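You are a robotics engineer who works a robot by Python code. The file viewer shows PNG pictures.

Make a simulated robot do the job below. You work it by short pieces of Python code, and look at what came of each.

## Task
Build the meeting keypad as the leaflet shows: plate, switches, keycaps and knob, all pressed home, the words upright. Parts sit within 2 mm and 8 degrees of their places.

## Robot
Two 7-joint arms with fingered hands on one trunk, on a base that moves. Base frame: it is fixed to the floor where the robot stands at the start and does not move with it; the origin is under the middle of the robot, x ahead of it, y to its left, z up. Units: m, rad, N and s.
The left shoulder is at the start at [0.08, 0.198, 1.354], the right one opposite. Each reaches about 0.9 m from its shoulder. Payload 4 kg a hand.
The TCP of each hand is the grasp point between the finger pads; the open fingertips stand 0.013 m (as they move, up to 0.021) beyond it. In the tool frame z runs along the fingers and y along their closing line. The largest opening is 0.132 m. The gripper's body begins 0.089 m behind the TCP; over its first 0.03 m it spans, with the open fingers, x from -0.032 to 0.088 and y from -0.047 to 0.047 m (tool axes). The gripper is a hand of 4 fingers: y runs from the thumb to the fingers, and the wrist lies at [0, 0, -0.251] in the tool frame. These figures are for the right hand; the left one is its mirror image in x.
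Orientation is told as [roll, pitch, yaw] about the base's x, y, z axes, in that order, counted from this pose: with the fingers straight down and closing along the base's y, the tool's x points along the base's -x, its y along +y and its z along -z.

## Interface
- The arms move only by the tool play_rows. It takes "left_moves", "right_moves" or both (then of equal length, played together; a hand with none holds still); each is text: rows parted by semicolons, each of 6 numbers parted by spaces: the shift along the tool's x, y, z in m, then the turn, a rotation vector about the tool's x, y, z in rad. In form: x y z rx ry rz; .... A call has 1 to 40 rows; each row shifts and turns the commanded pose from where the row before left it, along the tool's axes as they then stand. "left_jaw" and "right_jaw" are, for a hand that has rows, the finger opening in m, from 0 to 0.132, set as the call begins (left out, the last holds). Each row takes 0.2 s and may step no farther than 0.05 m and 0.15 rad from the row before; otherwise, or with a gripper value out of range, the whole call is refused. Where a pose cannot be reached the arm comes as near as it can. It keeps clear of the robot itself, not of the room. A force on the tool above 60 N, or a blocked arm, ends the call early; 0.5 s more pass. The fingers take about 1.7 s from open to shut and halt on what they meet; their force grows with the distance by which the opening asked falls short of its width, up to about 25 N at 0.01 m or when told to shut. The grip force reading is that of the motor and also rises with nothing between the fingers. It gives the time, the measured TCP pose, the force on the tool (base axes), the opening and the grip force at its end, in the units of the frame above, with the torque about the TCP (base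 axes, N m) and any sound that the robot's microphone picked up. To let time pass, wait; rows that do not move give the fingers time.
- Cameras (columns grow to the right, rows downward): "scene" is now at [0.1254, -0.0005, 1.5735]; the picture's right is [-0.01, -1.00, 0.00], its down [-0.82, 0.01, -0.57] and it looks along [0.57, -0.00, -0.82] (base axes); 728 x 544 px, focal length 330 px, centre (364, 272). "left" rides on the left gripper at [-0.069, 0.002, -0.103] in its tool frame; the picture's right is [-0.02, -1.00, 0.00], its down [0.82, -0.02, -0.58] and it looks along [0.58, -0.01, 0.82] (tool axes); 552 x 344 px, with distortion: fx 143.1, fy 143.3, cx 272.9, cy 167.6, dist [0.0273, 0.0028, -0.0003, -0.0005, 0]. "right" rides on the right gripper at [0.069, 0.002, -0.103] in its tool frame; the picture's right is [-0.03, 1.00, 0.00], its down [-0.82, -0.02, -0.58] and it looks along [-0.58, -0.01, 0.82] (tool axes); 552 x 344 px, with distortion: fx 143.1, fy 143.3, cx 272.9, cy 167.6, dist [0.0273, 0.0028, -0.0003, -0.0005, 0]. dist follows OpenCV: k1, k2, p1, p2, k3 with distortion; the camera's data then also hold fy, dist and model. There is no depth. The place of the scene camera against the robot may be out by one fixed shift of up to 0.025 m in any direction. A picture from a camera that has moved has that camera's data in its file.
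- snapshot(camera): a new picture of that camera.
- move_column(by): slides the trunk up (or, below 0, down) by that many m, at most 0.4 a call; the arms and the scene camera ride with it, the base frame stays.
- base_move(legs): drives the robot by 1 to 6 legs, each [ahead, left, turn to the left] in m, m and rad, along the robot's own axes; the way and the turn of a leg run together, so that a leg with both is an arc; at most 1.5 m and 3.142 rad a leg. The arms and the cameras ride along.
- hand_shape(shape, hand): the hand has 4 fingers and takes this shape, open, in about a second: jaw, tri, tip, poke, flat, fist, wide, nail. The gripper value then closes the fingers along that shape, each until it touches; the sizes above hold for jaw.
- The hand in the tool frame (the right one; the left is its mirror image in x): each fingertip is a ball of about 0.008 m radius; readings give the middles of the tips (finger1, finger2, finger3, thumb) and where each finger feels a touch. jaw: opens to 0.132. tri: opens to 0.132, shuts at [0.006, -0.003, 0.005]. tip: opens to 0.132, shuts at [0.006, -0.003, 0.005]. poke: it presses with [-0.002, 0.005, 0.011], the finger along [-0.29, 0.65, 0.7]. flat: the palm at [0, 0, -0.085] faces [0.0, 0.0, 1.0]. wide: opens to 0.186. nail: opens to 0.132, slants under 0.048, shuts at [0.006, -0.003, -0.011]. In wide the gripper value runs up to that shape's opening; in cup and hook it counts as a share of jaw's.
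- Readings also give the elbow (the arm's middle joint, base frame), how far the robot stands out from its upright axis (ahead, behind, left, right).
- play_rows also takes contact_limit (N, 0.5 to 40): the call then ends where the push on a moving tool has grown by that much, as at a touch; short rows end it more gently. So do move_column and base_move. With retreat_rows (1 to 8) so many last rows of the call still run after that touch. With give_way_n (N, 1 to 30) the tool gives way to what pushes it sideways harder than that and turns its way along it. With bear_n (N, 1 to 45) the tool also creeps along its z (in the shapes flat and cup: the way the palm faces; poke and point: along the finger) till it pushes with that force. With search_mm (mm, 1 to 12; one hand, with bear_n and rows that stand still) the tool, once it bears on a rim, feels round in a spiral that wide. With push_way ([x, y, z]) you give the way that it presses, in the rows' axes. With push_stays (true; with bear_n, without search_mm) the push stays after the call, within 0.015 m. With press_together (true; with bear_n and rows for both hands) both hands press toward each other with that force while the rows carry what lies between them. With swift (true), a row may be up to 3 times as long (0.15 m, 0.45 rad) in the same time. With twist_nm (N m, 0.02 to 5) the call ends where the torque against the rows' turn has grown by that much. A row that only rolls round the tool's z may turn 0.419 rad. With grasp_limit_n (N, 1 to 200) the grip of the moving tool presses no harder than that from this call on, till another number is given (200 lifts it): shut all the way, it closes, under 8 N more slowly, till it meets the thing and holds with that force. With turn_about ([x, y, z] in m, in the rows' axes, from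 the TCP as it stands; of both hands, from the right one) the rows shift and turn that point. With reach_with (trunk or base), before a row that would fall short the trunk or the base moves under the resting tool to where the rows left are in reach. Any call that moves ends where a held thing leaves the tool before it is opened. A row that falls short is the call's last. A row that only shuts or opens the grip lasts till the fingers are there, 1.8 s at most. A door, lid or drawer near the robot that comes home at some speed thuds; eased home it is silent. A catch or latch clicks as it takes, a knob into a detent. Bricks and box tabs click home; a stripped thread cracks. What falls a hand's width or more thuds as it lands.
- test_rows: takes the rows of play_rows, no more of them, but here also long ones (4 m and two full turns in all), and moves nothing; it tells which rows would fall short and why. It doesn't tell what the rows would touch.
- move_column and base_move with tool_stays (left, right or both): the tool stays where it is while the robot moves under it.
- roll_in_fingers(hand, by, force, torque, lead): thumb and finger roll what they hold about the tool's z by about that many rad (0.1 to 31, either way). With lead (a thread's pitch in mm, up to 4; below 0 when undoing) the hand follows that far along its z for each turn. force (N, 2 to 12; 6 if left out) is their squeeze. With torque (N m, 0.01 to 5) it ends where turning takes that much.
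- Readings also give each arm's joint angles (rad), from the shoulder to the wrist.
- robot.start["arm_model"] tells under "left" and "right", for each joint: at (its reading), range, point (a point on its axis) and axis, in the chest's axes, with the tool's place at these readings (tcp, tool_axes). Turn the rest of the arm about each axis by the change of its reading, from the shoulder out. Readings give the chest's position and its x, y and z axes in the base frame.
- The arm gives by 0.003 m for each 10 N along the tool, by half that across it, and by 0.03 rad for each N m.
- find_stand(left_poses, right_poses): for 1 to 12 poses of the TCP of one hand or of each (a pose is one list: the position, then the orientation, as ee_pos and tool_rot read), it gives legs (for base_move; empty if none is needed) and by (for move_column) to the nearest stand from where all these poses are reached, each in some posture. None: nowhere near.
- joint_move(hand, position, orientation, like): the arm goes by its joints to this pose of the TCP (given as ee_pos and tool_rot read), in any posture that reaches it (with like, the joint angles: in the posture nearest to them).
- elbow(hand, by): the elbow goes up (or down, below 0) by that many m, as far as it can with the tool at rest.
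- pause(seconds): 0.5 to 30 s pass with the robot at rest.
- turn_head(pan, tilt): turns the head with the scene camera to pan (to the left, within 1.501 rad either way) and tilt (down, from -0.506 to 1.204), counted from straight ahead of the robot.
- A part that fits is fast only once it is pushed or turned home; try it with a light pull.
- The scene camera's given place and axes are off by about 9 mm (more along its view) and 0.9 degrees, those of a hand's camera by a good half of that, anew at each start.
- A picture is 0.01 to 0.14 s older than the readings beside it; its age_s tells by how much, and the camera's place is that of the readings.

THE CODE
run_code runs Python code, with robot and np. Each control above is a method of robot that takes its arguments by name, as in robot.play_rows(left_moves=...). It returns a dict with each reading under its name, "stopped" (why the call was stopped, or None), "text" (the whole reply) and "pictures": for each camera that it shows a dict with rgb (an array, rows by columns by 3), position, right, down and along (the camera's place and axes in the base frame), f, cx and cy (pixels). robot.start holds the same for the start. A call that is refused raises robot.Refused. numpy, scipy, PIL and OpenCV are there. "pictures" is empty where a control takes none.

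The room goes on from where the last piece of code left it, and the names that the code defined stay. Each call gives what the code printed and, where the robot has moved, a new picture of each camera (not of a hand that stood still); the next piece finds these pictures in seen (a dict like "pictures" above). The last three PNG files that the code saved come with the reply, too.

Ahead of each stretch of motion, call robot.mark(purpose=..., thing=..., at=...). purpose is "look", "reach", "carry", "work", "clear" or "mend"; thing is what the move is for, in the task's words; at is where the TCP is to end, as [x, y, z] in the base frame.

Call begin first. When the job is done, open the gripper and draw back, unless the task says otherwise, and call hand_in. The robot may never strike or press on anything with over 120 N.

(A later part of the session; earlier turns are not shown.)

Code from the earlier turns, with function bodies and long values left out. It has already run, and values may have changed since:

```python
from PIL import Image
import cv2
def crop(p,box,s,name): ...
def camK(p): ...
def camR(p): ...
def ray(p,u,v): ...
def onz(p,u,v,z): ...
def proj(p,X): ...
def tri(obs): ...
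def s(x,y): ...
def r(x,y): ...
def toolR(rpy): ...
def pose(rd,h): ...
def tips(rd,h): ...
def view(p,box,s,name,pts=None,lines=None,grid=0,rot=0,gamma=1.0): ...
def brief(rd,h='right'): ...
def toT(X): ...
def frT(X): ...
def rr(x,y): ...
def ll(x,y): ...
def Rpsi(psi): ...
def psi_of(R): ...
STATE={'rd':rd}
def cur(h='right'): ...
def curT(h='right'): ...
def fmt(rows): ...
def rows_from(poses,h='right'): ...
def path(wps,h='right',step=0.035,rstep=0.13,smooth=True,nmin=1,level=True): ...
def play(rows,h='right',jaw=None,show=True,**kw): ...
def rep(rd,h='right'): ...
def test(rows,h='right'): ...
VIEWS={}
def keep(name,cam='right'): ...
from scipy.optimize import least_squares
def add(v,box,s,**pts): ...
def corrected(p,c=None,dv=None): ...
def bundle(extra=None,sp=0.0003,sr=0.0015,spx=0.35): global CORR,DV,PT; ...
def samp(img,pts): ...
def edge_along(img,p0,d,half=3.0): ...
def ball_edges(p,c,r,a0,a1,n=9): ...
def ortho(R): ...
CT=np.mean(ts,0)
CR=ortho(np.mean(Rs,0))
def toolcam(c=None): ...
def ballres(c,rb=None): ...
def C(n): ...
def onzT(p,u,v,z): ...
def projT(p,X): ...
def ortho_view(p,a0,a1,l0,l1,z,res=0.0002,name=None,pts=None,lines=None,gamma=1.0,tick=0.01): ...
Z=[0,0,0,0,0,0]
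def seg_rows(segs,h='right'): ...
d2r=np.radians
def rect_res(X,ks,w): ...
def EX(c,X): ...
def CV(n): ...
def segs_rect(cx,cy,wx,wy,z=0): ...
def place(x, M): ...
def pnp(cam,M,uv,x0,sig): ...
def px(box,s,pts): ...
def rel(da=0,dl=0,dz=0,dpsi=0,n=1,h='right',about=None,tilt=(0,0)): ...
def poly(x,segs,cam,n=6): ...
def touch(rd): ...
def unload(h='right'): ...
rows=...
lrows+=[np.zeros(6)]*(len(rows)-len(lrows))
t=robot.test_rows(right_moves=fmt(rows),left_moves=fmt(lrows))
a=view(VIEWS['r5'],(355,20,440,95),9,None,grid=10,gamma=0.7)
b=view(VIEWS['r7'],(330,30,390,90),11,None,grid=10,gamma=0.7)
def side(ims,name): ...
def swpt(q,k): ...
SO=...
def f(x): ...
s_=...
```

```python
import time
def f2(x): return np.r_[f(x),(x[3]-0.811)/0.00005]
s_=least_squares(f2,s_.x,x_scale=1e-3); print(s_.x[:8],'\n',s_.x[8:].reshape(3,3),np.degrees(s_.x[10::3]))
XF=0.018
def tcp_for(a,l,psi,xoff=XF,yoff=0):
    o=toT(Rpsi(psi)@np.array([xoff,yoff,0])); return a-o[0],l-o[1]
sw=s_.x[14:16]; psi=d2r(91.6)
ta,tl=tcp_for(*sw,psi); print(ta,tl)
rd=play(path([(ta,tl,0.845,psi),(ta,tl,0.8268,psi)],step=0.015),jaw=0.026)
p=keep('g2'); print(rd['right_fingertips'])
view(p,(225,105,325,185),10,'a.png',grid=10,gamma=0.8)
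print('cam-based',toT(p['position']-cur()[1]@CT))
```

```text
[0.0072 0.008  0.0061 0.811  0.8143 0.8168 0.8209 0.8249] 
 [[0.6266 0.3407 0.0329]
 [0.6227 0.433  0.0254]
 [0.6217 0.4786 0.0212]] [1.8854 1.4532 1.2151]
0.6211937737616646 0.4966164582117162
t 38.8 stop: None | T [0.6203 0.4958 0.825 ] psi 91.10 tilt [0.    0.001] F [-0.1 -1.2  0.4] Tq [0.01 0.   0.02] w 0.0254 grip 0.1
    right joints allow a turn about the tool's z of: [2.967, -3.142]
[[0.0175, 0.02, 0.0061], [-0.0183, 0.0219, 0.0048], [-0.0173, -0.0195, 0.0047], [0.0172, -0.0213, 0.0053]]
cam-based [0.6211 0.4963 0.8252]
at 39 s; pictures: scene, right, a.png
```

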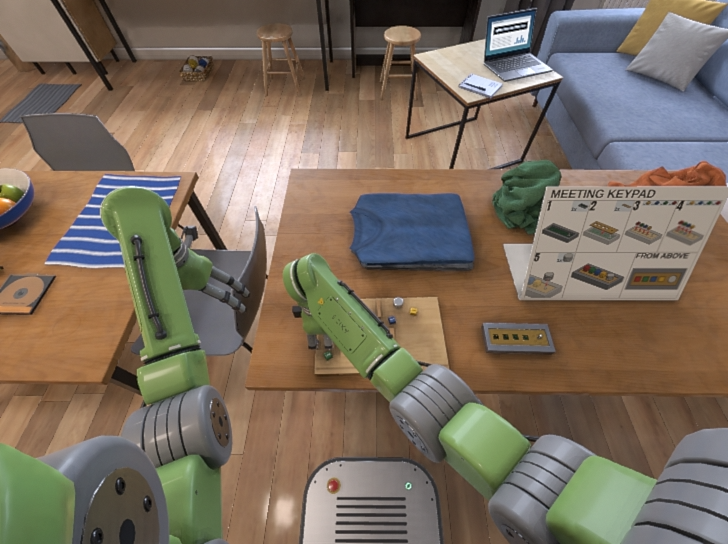

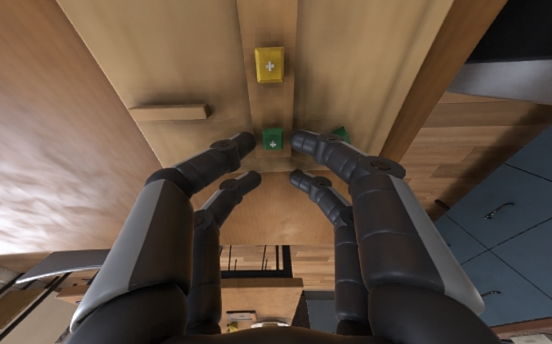

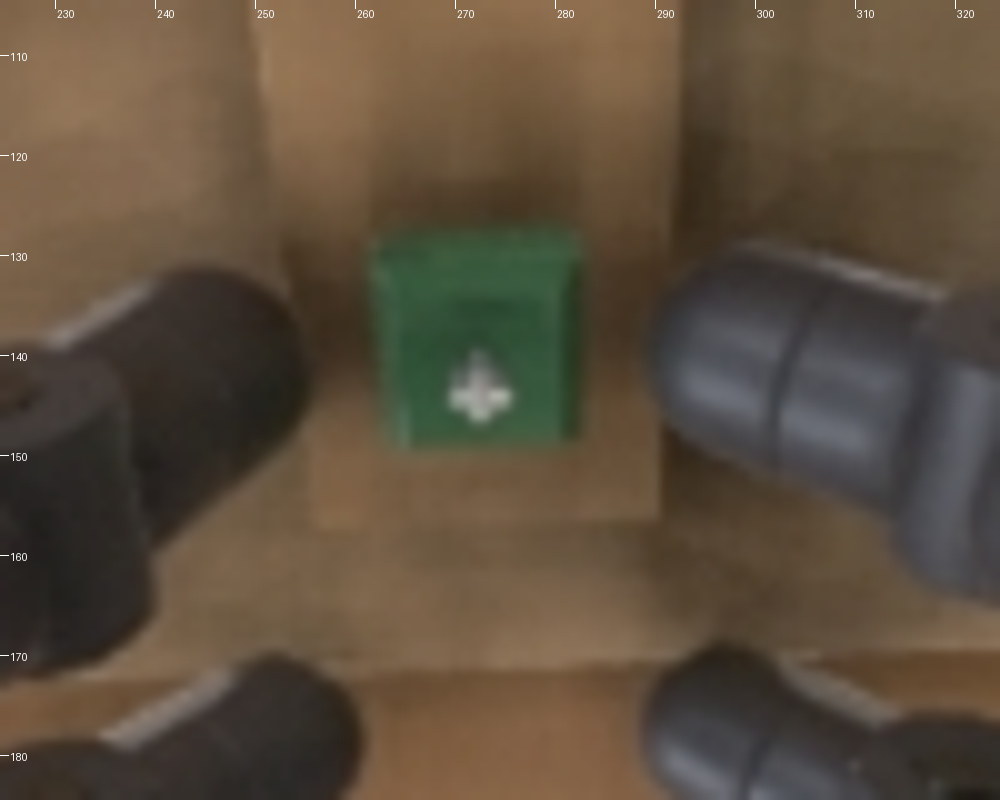

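```python
def blob(p,c,r=4.5,thr=0.5):
    """centre of the white stem cross near pixel c"""
    im=p['rgb'].astype(float); w=im.min(2); c=np.array(c,float)
    for _ in range(4):
        u0,v0=np.round(c).astype(int); R_=int(r+2); U,V=np.meshgrid(np.arange(u0-R_,u0+R_+1),np.arange(v0-R_,v0+R_+1))
        m=(U-c[0])**2+(V-c[1])**2<=r*r; x=w[V,U]; lo=np.percentile(x[m],20); hi=x[m].max()
        ww=np.clip(x-(lo+thr*(hi-lo)),0,None)*m; c=np.array([(ww*U).sum(),(ww*V).sum()])/ww.sum()
    return c
def edge_pts(cam,x,segs,half=2.0,n=7,trim=0.2,mask=None,chroma=False):
    img=cam['rgb'].astype(float)
    if chroma: img=np.log(img+8); img=(img-img.mean(2,keepdims=True))*200
    out=[]
    for si,(a,b) in enumerate(segs):
        M=a+(b-a)*np.linspace(trim,1-trim,n)[:,None]; uv=projT(cam,place(x,M)); d=uv[-1]-uv[0]; d/=np.linalg.norm(d); nn=np.array([-d[1],d[0]])
        for m,q in zip(M,uv):
            if mask is not None and not mask(q): continue
            t=np.arange(-half,half+.01,0.1)
            v=np.mean([samp_fast(img,q+t[:,None]*nn+k*d) for k in (-0.7,0,0.7)],0)
            g=np.linalg.norm(np.gradient(v,axis=0),axis=1); i=np.argmax(g)
            if 0<i<len(t)-1: out.append((m,q+t[i]*nn,nn,g[i]*10,si))
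    return out
def samp_fast(img,pts):
    return cv2.remap(img.astype(np.float32),pts[:,0].astype(np.float32)[None],pts[:,1].astype(np.float32)[None],cv2.INTER_CUBIC)[0]
def fit_edges(cam,x0,sig,segs,pts=(),iters=(2.5,1.5),**kw):
    x0=np.array(x0,float);sig=np.array(sig,float);x=x0.copy()
    for half in iters:
        E=edge_pts(cam,x,segs,half,**kw); M=np.array([e[0] for e in E]);Q=np.array([e[1] for e in E]);N=np.array([e[2] for e in E])
        def f(x):
            r=[((projT(cam,place(x,M))-Q)*N).sum(1)/0.6,(x-x0)/sig]
            for m,q,s in pts: r.append((projT(cam,place(x,m))[0]-q)/s)
            return np.concatenate(r)
        s=least_squares(f,x,x_scale=np.minimum(sig,1e-2),loss='soft_l1'); x=s.x
    res=s.fun[:len(E)]*0.6; si=np.array([e[4] for e in E])
    return x,E,[round(float(np.mean(res[si==i])),2) if (si==i).any() else None for i in range(len(segs))]
# switch model: origin at the flange's top, in the middle
WF=0.0079;WT=0.0061;HT=0.0041;HS=0.0081;HB=-0.0025
def V(*a): return np.array(a,float)
SW=[(V(WF,-WF,0),V(WF,WF,0)),(V(-WF,-WF,0),V(-WF,WF,0)),(V(-WF,-WF,HB),V(WF,-WF,HB)),(V(-WT,WT,HT),V(WT,WT,HT))]
def fit_switch(cam,x0,sig,**kw):
    x0=np.array(x0,float); c=blob(cam,projT(cam,place(x0,V(0,0,HS)))[0]); x0=x0.copy()
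    x0[:2]+=(onzT(cam,*c,x0[2]+HS)-place(x0,V(0,0,HS))[0])[:2]
    x,E,res=fit_edges(cam,x0,sig,SW,pts=[(V(0,0,HS),c,0.3)],chroma=True,**kw); return x,E,res,c
def intool(X,rd=None):
    p,R=pose(rd or STATE['rd'],'right'); return R.T@(frT(X)-p)
def intool_cam(X,p):
    """table point -> tool frame by way of the camera's own pose"""
    R=ortho(camR(p))@CR.T; o=np.array(p['position'])-R@CT; return R.T@(frT(X)-o)
for v in ['g1','g2']:
    x,E,res,c=fit_switch(C(v),[0.6217,0.4786,0.817,0.025,0,0],[.005,.005,.0003,.1,.001,.001]); print(v,x[:3],np.degrees(x[3]),res,intool_cam(x[:3],VIEWS[v]))
view(VIEWS['g2'],(225,105,325,185),10,'a.png',pts=[e[1] for e in E]+[c],lines=poly(x,SW,C('g2')),grid=10,gamma=0.8)
print(projT(C('g2'),toT(tips(rd,'right'))))
```

```text
g1 [0.6222 0.4786 0.8169] 2.499579258974642 [0.11, -0.26, 0.34, -0.21] [ 0.024  -0.0005  0.0446]
g2 [0.6217 0.4786 0.817 ] 2.3345334523691017 [0.31, -0.44, -0.57, 0.27] [ 0.0181 -0.0006  0.0084]
[[299.8272 138.9443]
 [299.0778 176.4865]
 [253.0675 177.0757]
 [245.6439 141.5538]]
at 39 s; pictures: a.png
```

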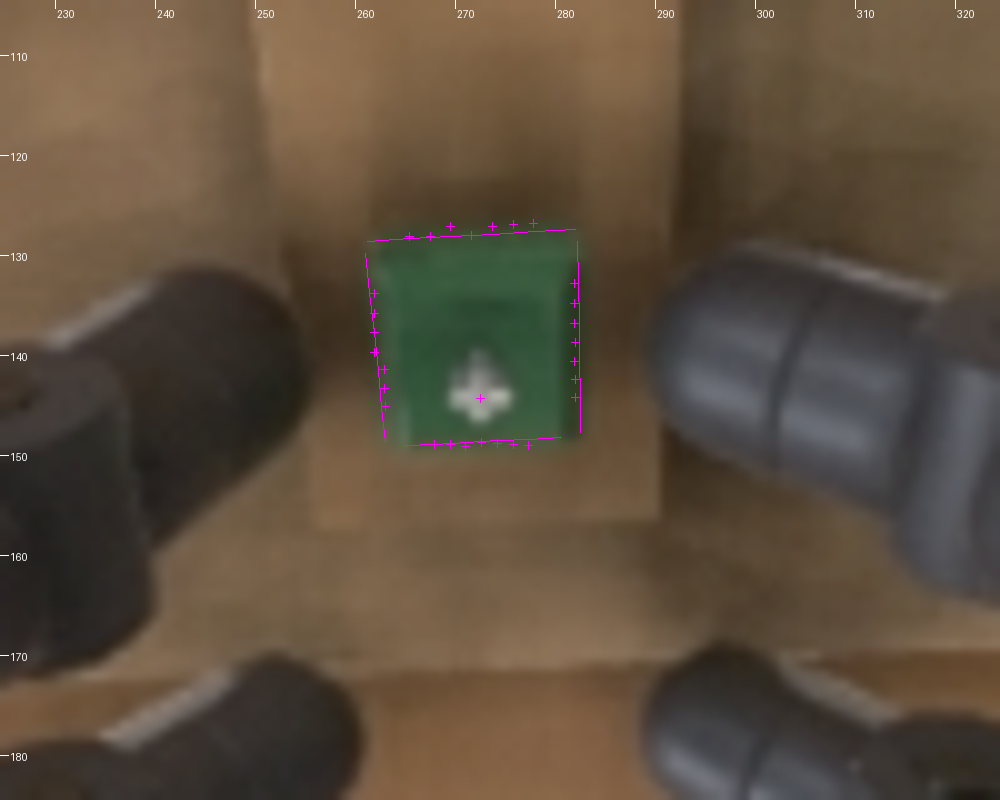

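```python
WF=0.0078; SW=[(V(WF,-WF,0),V(WF,WF,0)),(V(-WF,-WF,0),V(-WF,WF,0)),(V(-WF,-WF,HB),V(WF,-WF,HB)),(V(-WT,WT,HT),V(WT,WT,HT))]
rd=play(rel(0.0004,0,0.0015,d2r(0.5),about=(XF,0,0))+[Z]*3,jaw=0.006,grasp_limit_n=5)
p=keep('g3'); print(rd['right_fingertips'],touch(rd))
view(p,(225,105,325,185),10,'a.png',grid=10,gamma=0.8)
```

```text
t 39.8 stop: None | T [0.6203 0.4959 0.8265] psi 91.85 tilt [0.003 0.   ] F [0.2 0.4 0.5] Tq [0.02 0.03 0.  ] w 0.0121 grip 4.8
    right joints allow a turn about the tool's z of: [2.967, -3.142]
[[0.0183, 0.0177, 0.0052], [-0.0185, 0.0067, 0.0022], [-0.0185, -0.0075, 0.0029], [0.0177, -0.013, 0.0042]] ['right_touch: [[0.0191, 0.0142, 0.0129], -, -, [0.0164, -0.0118, 0.0115]]']
at 40 s; pictures: scene, right, a.png
```

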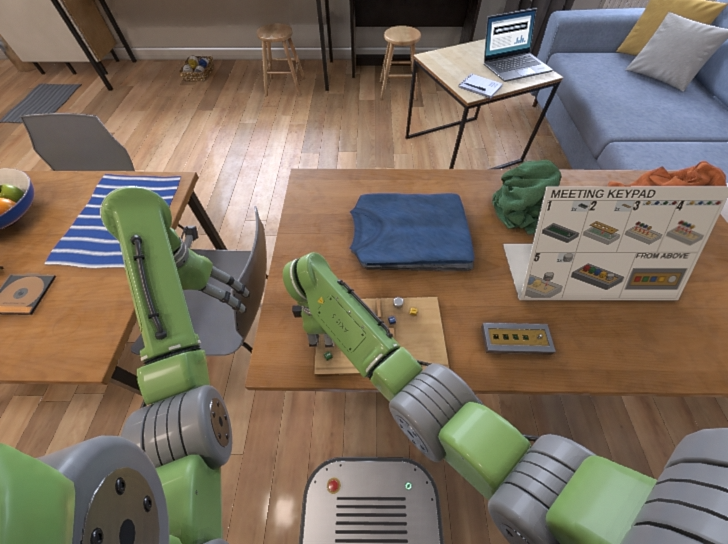

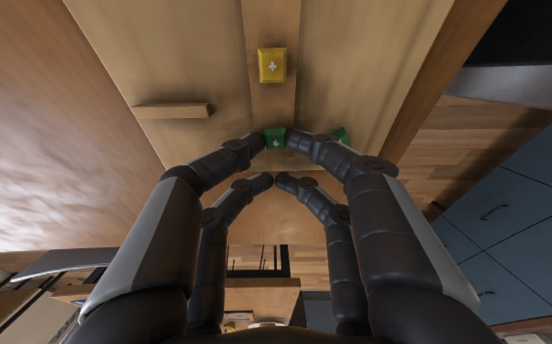

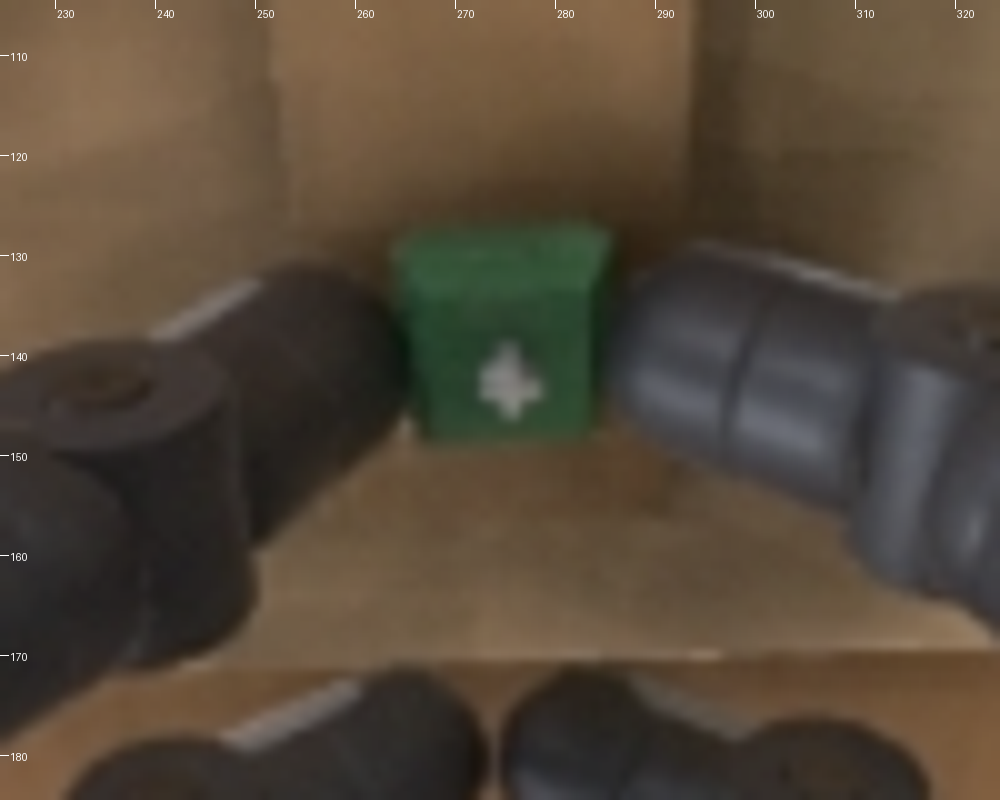

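```python
x,E,res,c=fit_switch(C('g3'),[0.6217,0.4786,0.817,0.025,0,0],[.005,.005,.0003,.1,.001,.001]); print(x[:3],np.degrees(x[3]),res,intool_cam(x[:3],VIEWS['g3']))
print('strip end g2',[intool_cam(onzT(C('g2'),*q,0.8112),VIEWS['g2']) for q in [(256,156.8),(290.3,156.2)]])
print('strip edges g2',[onzT(C('g2'),*q,0.8112) for q in [(250.6,110),(292.6,110)]],'g3',[onzT(C('g3'),*q,0.8112) for q in [(251.8,110),(293.8,110)]])
pl=keep('lg3','left')
view(pl,(365,75,465,165),10,'b.png',grid=10,gamma=0.7)
def circ(cam,Ct,r=0.008):
    cp=toT(cam['position']);d=Ct-cp;d/=np.linalg.norm(d);e1=np.cross(d,[1,0,0]);e1/=np.linalg.norm(e1);e2=np.cross(d,e1)
    t=np.linspace(0,2*np.pi,40)[:,None]; return projT(cam,Ct+r*(np.cos(t)*e1+np.sin(t)*e2))
def tipsT(p):
    R=ortho(camR(p))@CR.T; o=np.array(p['position'])-R@CT; return toT(o+np.array(p['rd']['right_fingertips'])@R.T)
view(VIEWS['g3'],(235,110,315,165),13,'a.png',lines=[circ(C('g3'),t) for t in tipsT(VIEWS['g3'])],grid=10,gamma=0.5)
```

```text
[0.6206 0.4768 0.8171] 2.6160175793174703 [-0.19, 0.06, -0.21, 0.27] [0.0187 0.0014 0.0082]
strip end g2 [array([-0.0009, -0.0156,  0.0142]), array([-0.0014,  0.0148,  0.0143])]
strip edges g2 [array([0.637 , 0.4584, 0.8112]), array([0.6066, 0.4588, 0.8112])] g3 [array([0.6372, 0.4575, 0.8112]), array([0.6068, 0.4575, 0.8112])]
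at 40 s; pictures: b.png, a.png
```

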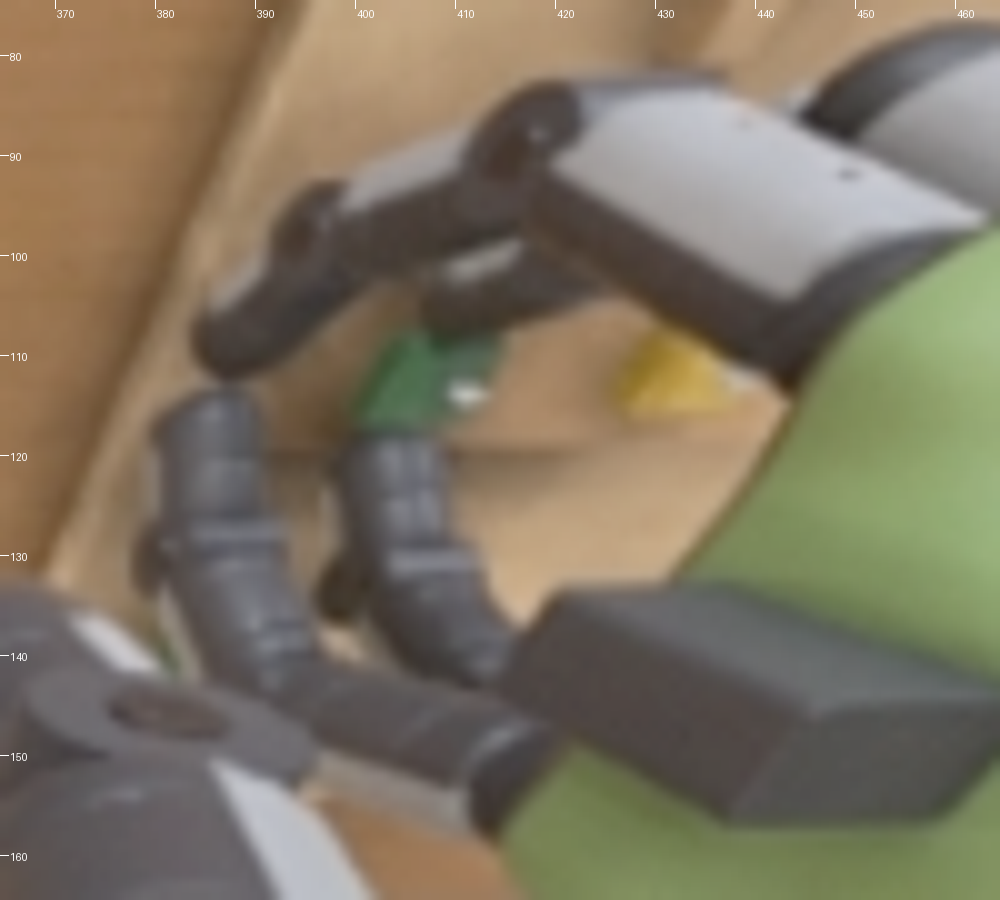

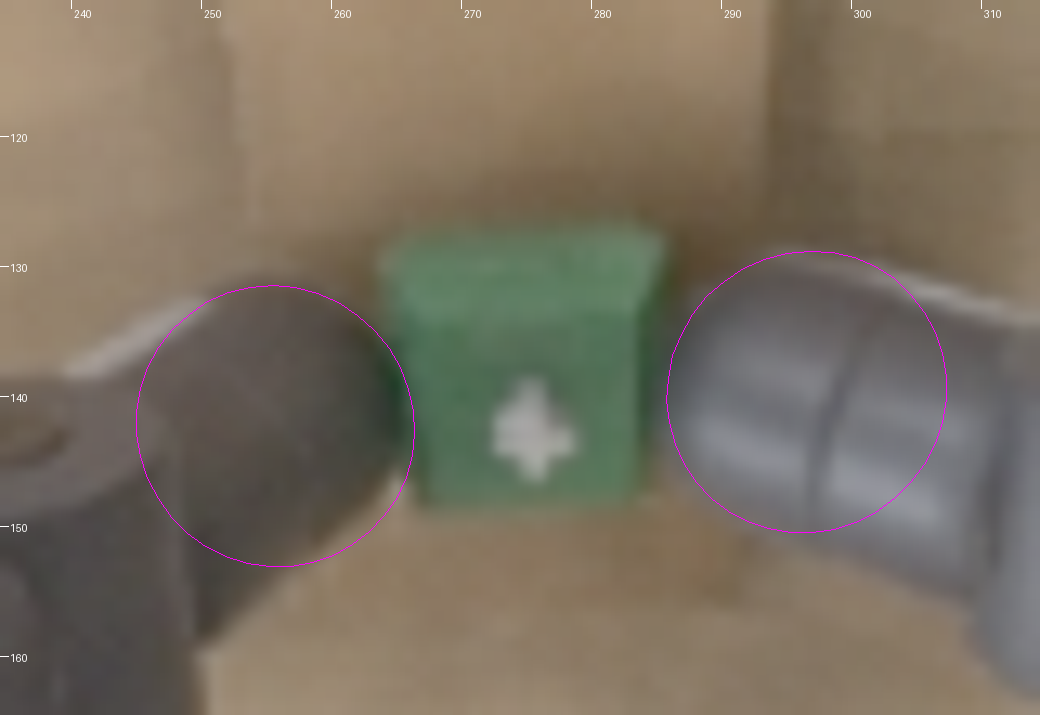

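```python
def camtcp(p):
    R=ortho(camR(p))@CR.T; return np.r_[toT(np.array(p['position'])-R@CT),np.degrees(psi_of(R))]
print(camtcp(VIEWS['g2']),camtcp(VIEWS['g3']))
robot.mark(purpose='carry',thing='green switch',at=frT([0.6125,0.066,0.833]).tolist())
rd=play(rel(0,0,0.0015)+[Z])
p=keep('g4'); print(rd['right_fingertips'],touch(rd),camtcp(p))
view(p,(235,110,315,165),13,'a.png',lines=[circ(C('g4'),t) for t in tipsT(p)],grid=10,gamma=0.5)
```

```text
[ 0.6208  0.4966  0.8254 91.101 ] [ 0.6214  0.4955  0.8253 91.8888]
t 40.3 stop: None | T [0.6199 0.4957 0.8269] psi 91.85 tilt [0.003 0.   ] F [ 0.2  0.6 -1.7] Tq [ 0.06 -0.05 -0.03] w 0.0111 grip 4.6
    right joints allow a turn about the tool's z of: [2.967, -3.142]
[[0.0183, 0.0177, 0.0052], [-0.0184, 0.0073, 0.0034], [-0.0185, -0.0075, 0.0029], [0.0177, -0.013, 0.0042]] ['right_touch: [[0.0182, 0.0143, 0.0135], -, -, [0.017, -0.0117, 0.0122]]'] [ 0.621   0.4954  0.8258 91.887 ]
at 40 s; pictures: scene, a.png
```

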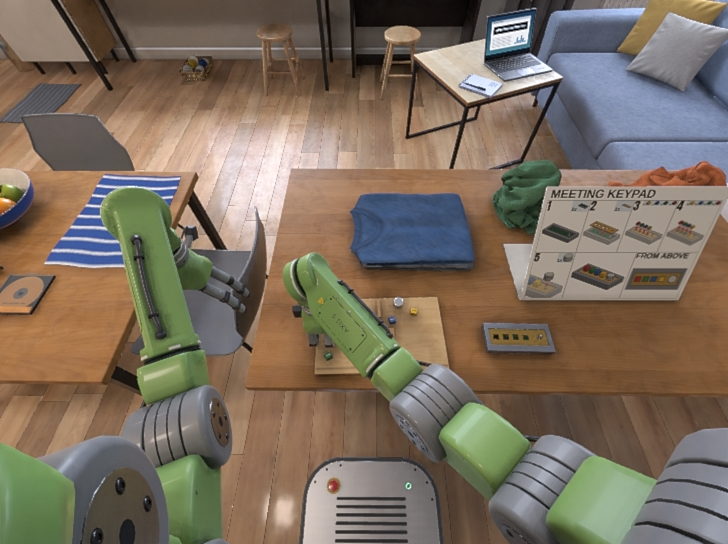

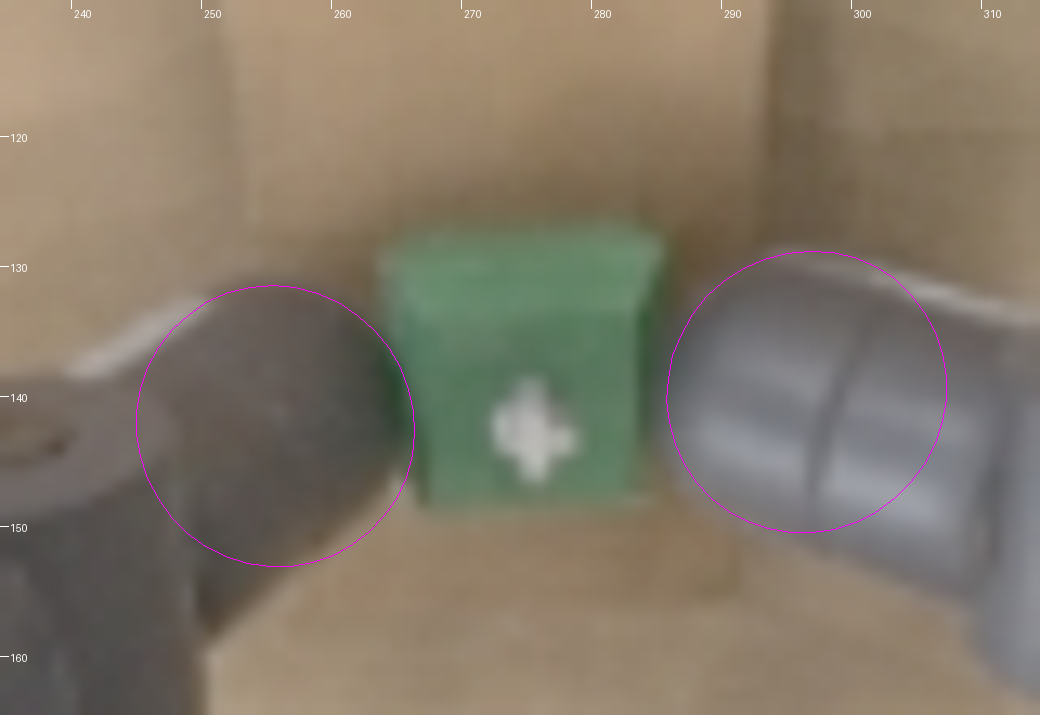

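```python
robot.mark(purpose='mend',thing='green switch',at=frT([0.621,0.4962,0.828]).tolist())
rd=play([Z]*2,jaw=0.023)
p=keep('g5'); print(rd['right_fingertips'],touch(rd),camtcp(p))
x,E,res,c=fit_switch(C('g5'),[0.6217,0.4786,0.8175,0.025,0,0],[.005,.005,.0003,.1,.001,.001]); print(x[:3],np.degrees(x[3]),res,intool_cam(x[:3],p))
view(p,(235,110,315,165),13,'a.png',lines=[circ(C('g5'),t) for t in tipsT(p)]+poly(x,SW,C('g5')),grid=10,gamma=0.6)
```

```text
t 41.4 stop: None | T [0.6201 0.4958 0.8277] psi 91.85 tilt [0.003 0.   ] F [0.1 0.5 0.2] Tq [-0.02  0.01  0.01] w 0.0228 grip 0.0
    right joints allow a turn about the tool's z of: [2.967, -3.142]
[[0.0179, 0.0192, 0.0046], [-0.0183, 0.0179, 0.0053], [-0.0187, -0.0191, 0.0053], [0.0184, -0.0197, 0.0058]] [] [ 0.6202  0.4955  0.8277 91.8687]
[0.621  0.4777 0.8175] 2.577702808697031 [0.47, -0.52, -0.37, 0.26] [ 0.0179 -0.0003  0.0103]
at 41 s; pictures: scene, right, a.png
```

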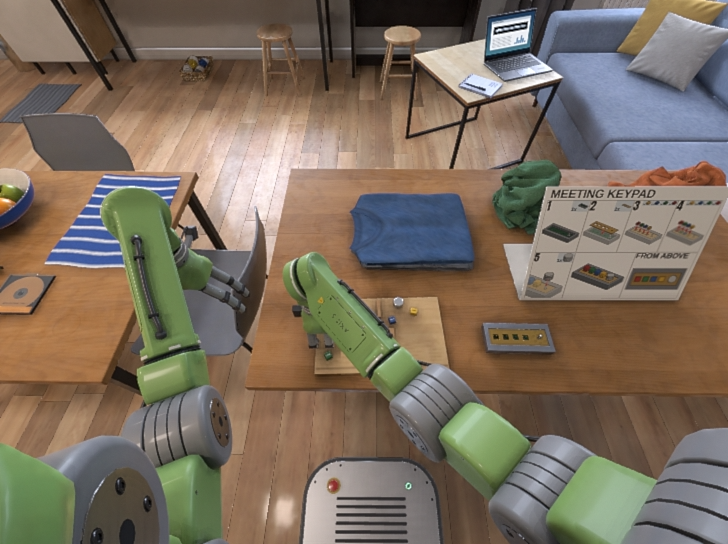

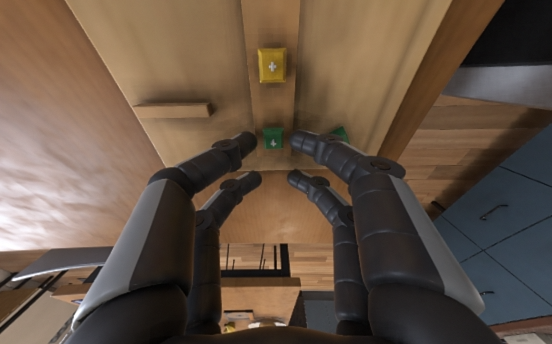

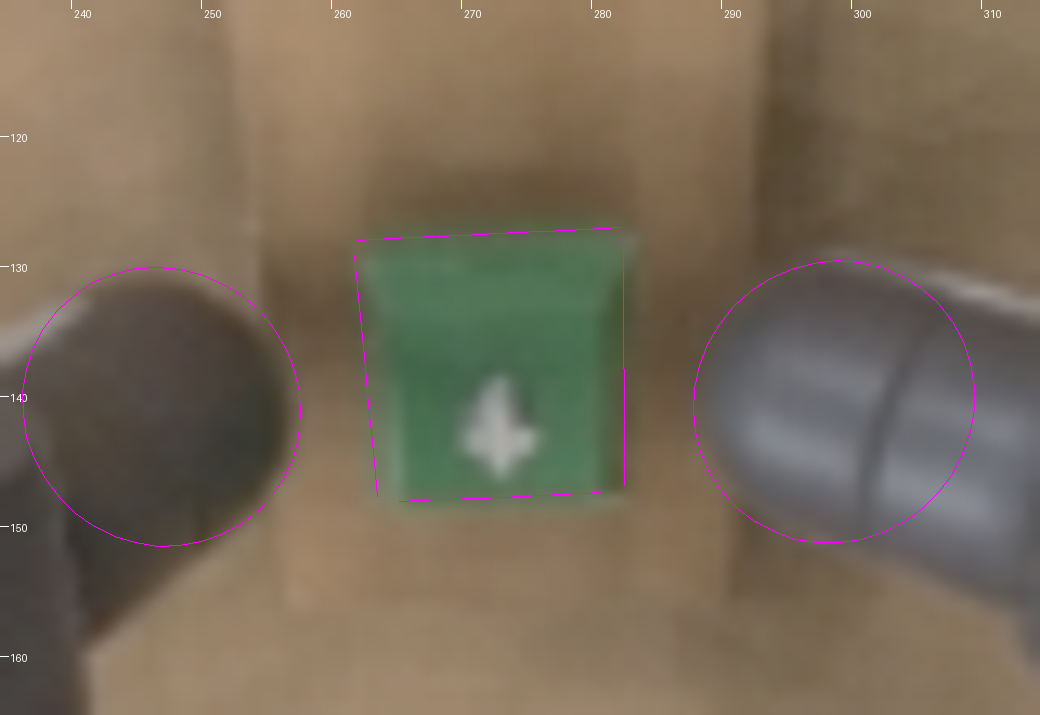

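```python
robot.mark(purpose='reach',thing='green switch',at=frT([0.6202,0.4956,0.8277]).tolist())
rd=play([Z]*3,jaw=0.004,grasp_limit_n=5)
p=keep('g6'); print(rd['right_fingertips'],touch(rd),camtcp(p))
x,E,res,c=fit_switch(C('g6'),[0.6217,0.4786,0.8175,0.025,0,0],[.005,.005,.0003,.1,.001,.001]); print(x[:3],np.degrees(x[3]),res,intool_cam(x[:3],p))
view(p,(235,110,315,165),13,'a.png',lines=[circ(C('g6'),t) for t in tipsT(p)]+poly(x,SW,C('g6')),grid=10,gamma=0.6)
```

```text
t 42.8 stop: None | T [0.6201 0.4959 0.8282] psi 91.84 tilt [0.003 0.002] F [ 0.3 -0.2  2.6] Tq [0.01 0.02 0.04] w 0.008 grip 4.3
    right joints allow a turn about the tool's z of: [2.967, -3.142]
[[0.0185, 0.015, 0.0054], [-0.018, 0.0065, 0.003], [-0.0182, -0.0082, 0.003], [0.0177, -0.0111, 0.0057]] ['right_touch: [[0.0181, 0.0089, 0.0077], -, -, [0.0181, -0.0065, 0.0074]]'] [ 0.6213  0.4969  0.8287 91.8365]
[0.62   0.4794 0.8175] 4.089196649321352 [0.2, -0.65, -0.32, 0.31] [0.0175 0.0018 0.0112]
at 43 s; pictures: scene, right, a.png
```

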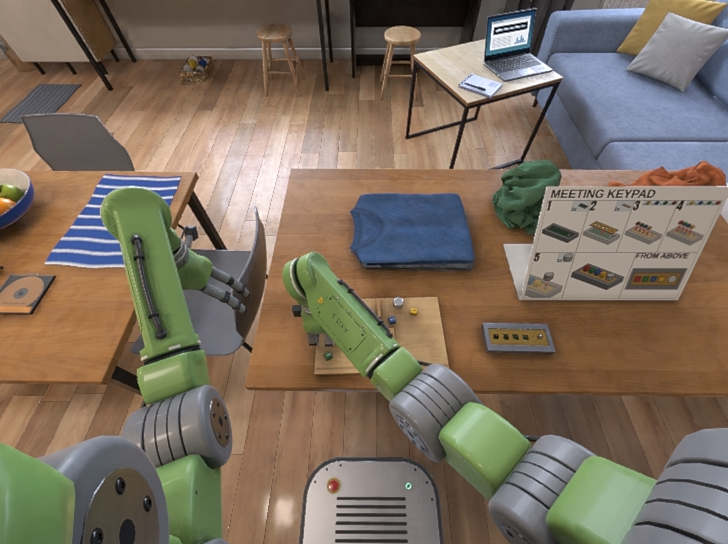

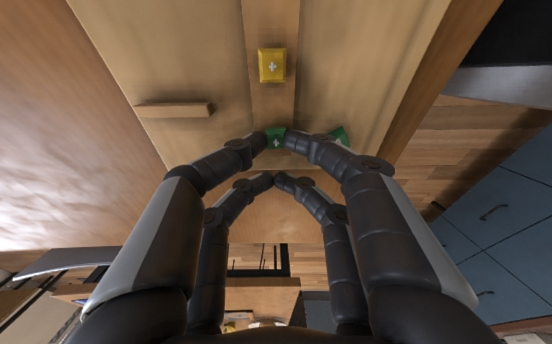

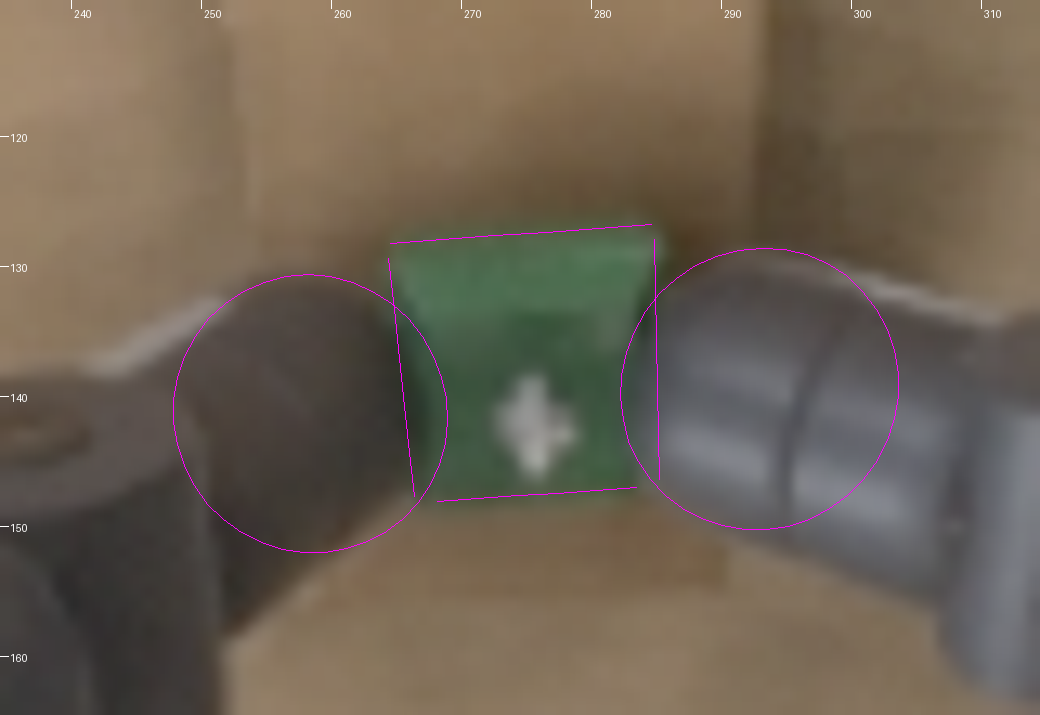

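```python
robot.mark(purpose='carry',thing='green switch',at=frT([0.6125,0.066,0.833]).tolist())
rd=play(rel(0,0,0.024,n=3))
p=keep('g7'); print(rd['right_fingertips'],touch(rd),camtcp(p))
t=camtcp(p)
x,E,res,c=fit_switch(C('g7'),[0.6217,0.4786,t[2]-0.0112,0.04,0,0],[.005,.005,.0003,.1,.001,.001]); print(x[:3],np.degrees(x[3]),res,intool_cam(x[:3],p))
view(p,(235,95,315,165),13,'a.png',lines=poly(x,SW,C('g7')),grid=10,gamma=0.6)
pl=keep('lg7','left')
view(pl,(365,65,485,165),9,'b.png',grid=10,gamma=0.7)
```

```text
t 44.1 stop: stopped in row 3 (right hand): the held thing left the tool; the commanded pose is now the measured one | T [0.6201 0.4966 0.8496] psi 91.85 tilt [0.003 0.   ] F [-0.4 -0.   1.3] Tq [0.02 0.01 0.01] w 0.0044 grip 4.8
    right joints allow a turn about the tool's z of: [3.142, -3.142]
    stopped in row 3 (right hand): the held thing left the tool; the commanded pose is now the measured one
[[0.0178, 0.0076, 0.0029], [-0.0189, 0.0049, 0.0021], [-0.0176, -0.0086, 0.0039], [0.018, -0.0065, 0.0041]] [] [ 0.6188  0.4959  0.8485 91.9536]
[0.6277 0.4747 0.8373] 13.600765110046657 [0.44, -0.09, 0.02, 0.21] [ 0.0214 -0.0082  0.0113]
at 44 s; pictures: scene, right, a.png, b.png
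```

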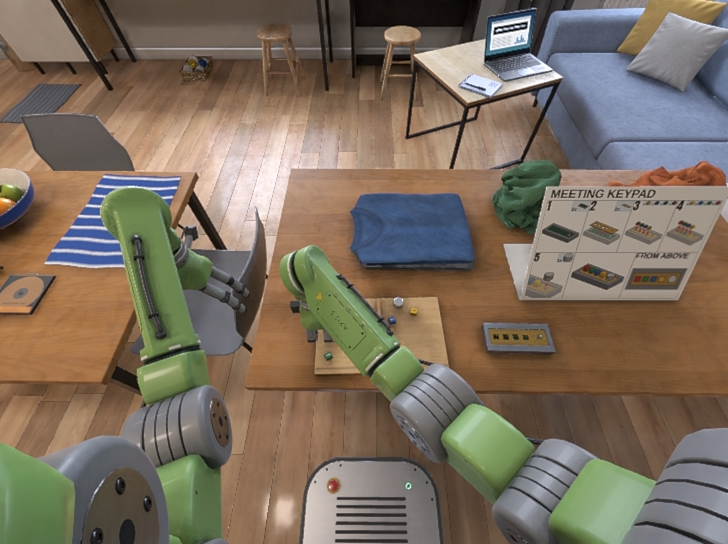

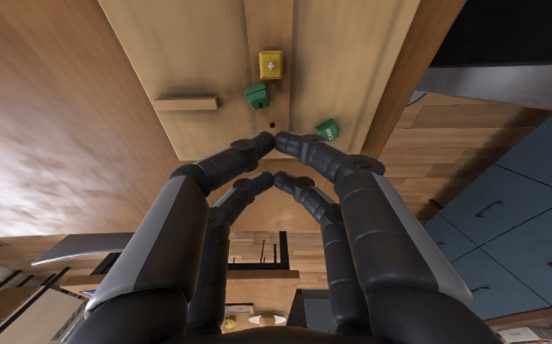

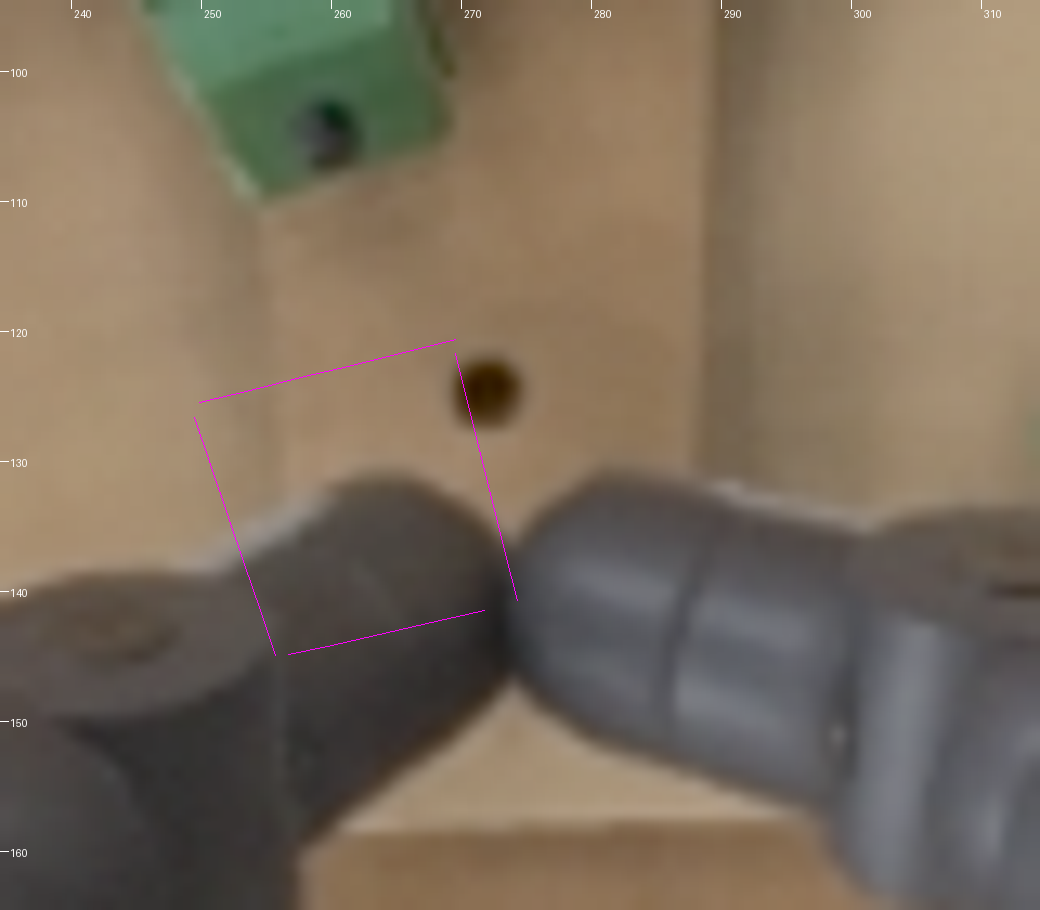

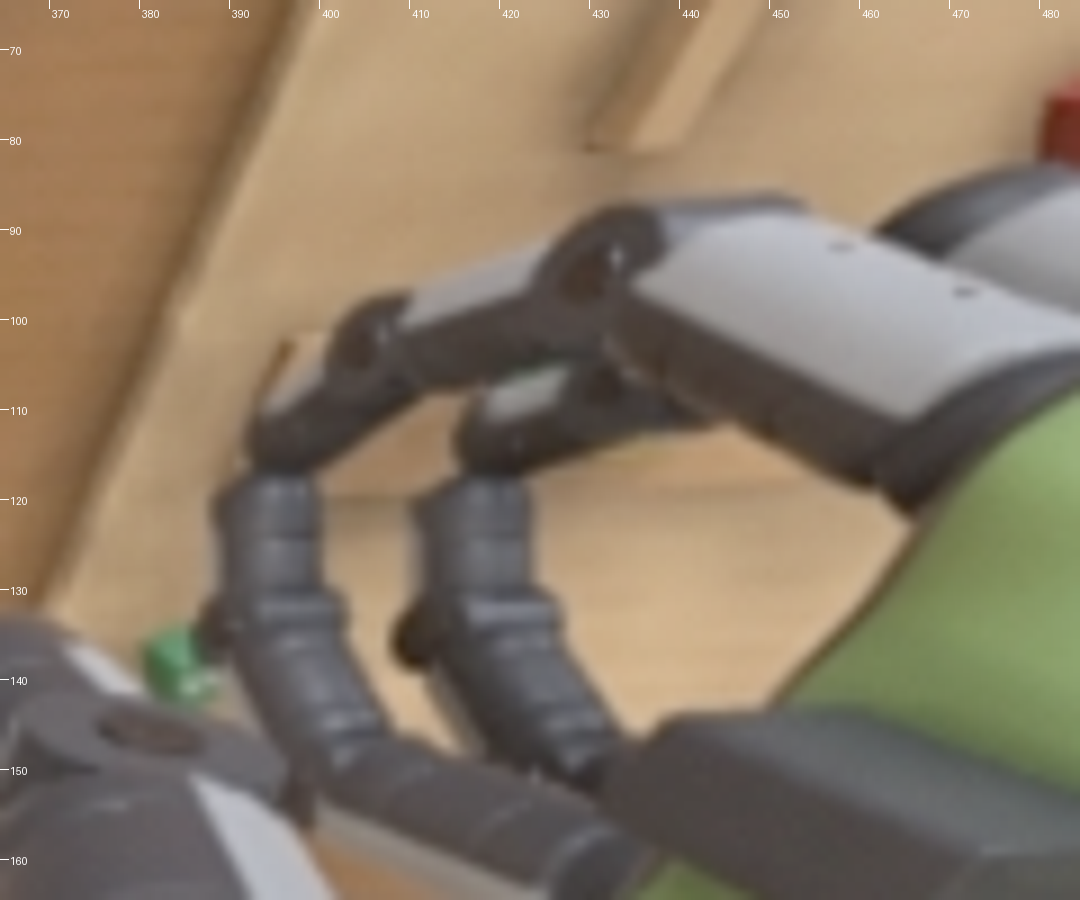

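```python
p=keep('g8')
view(p,(230,40,310,135),11,'a.png',grid=10,gamma=0.7)
ortho_view(C('g8'),0.595,0.665,0.415,0.495,0.818,res=0.00008,name='b.png',gamma=0.7)
print(toT(C('g8')['position']),onzT(C('g8'),272,124.7,0.8115))
```

```text
[0.6206 0.4316 0.9436] [0.62   0.4763 0.8115]
at 44 s; pictures: a.png, b.png
```

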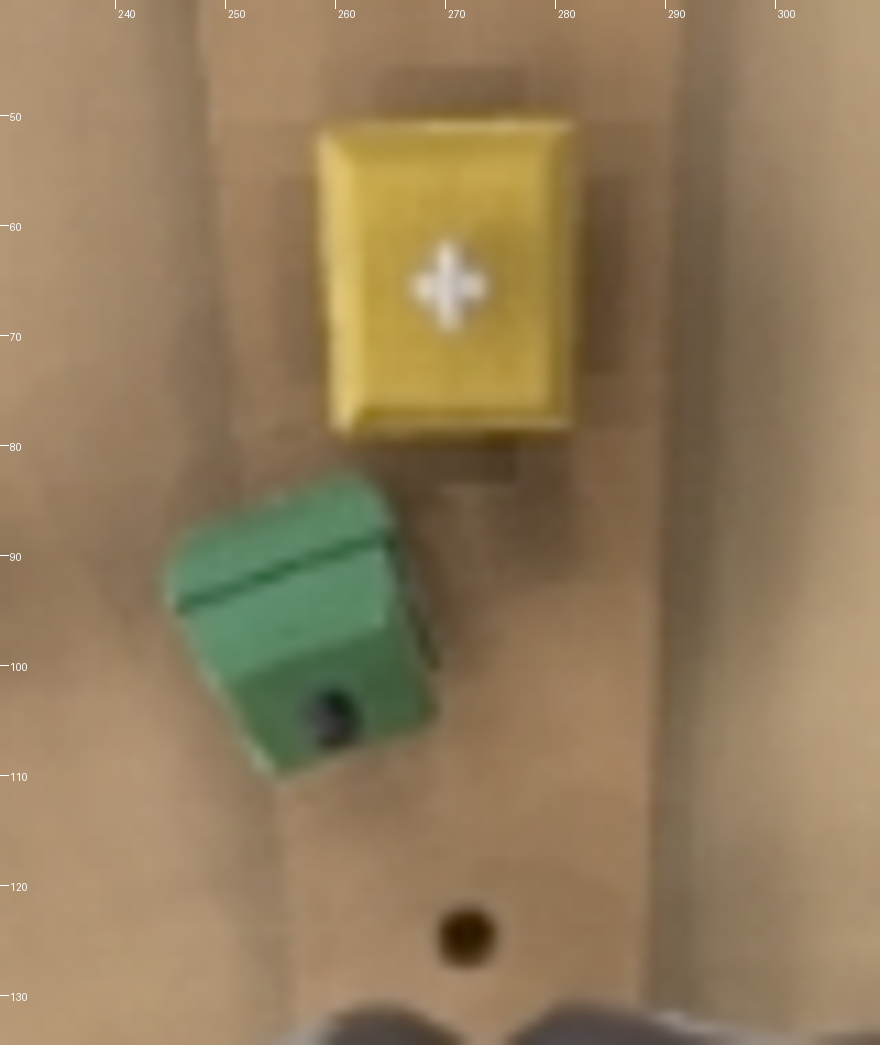

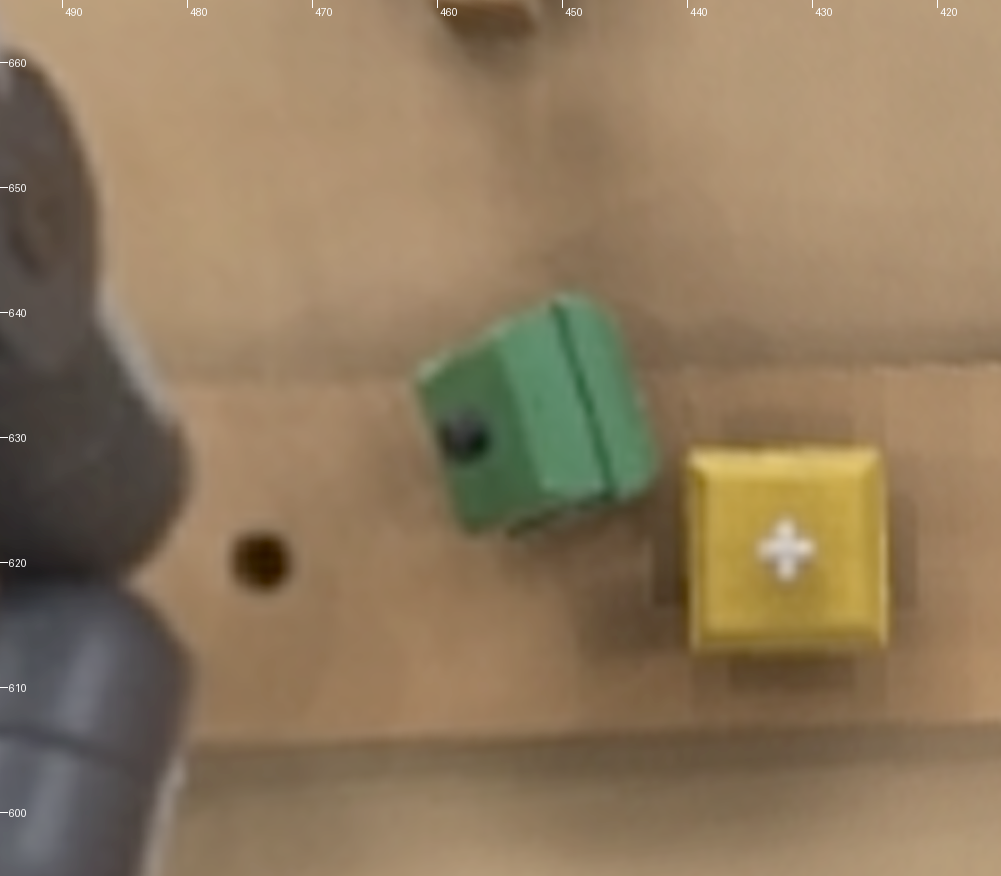

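```python
view(VIEWS['g8'],(238,76,276,116),26,'a.png',grid=5,gamma=0.8)
im=VIEWS['r5']['rgb']; view(VIEWS['r5'],(362,28,406,84),18,'b.png',grid=5,gamma=0.55)
view(VIEWS['r9'],(262,255,296,302),22,'c.png',grid=5,gamma=0.8)
```

```text
at 44 s; pictures: a.png, b.png, c.png
```

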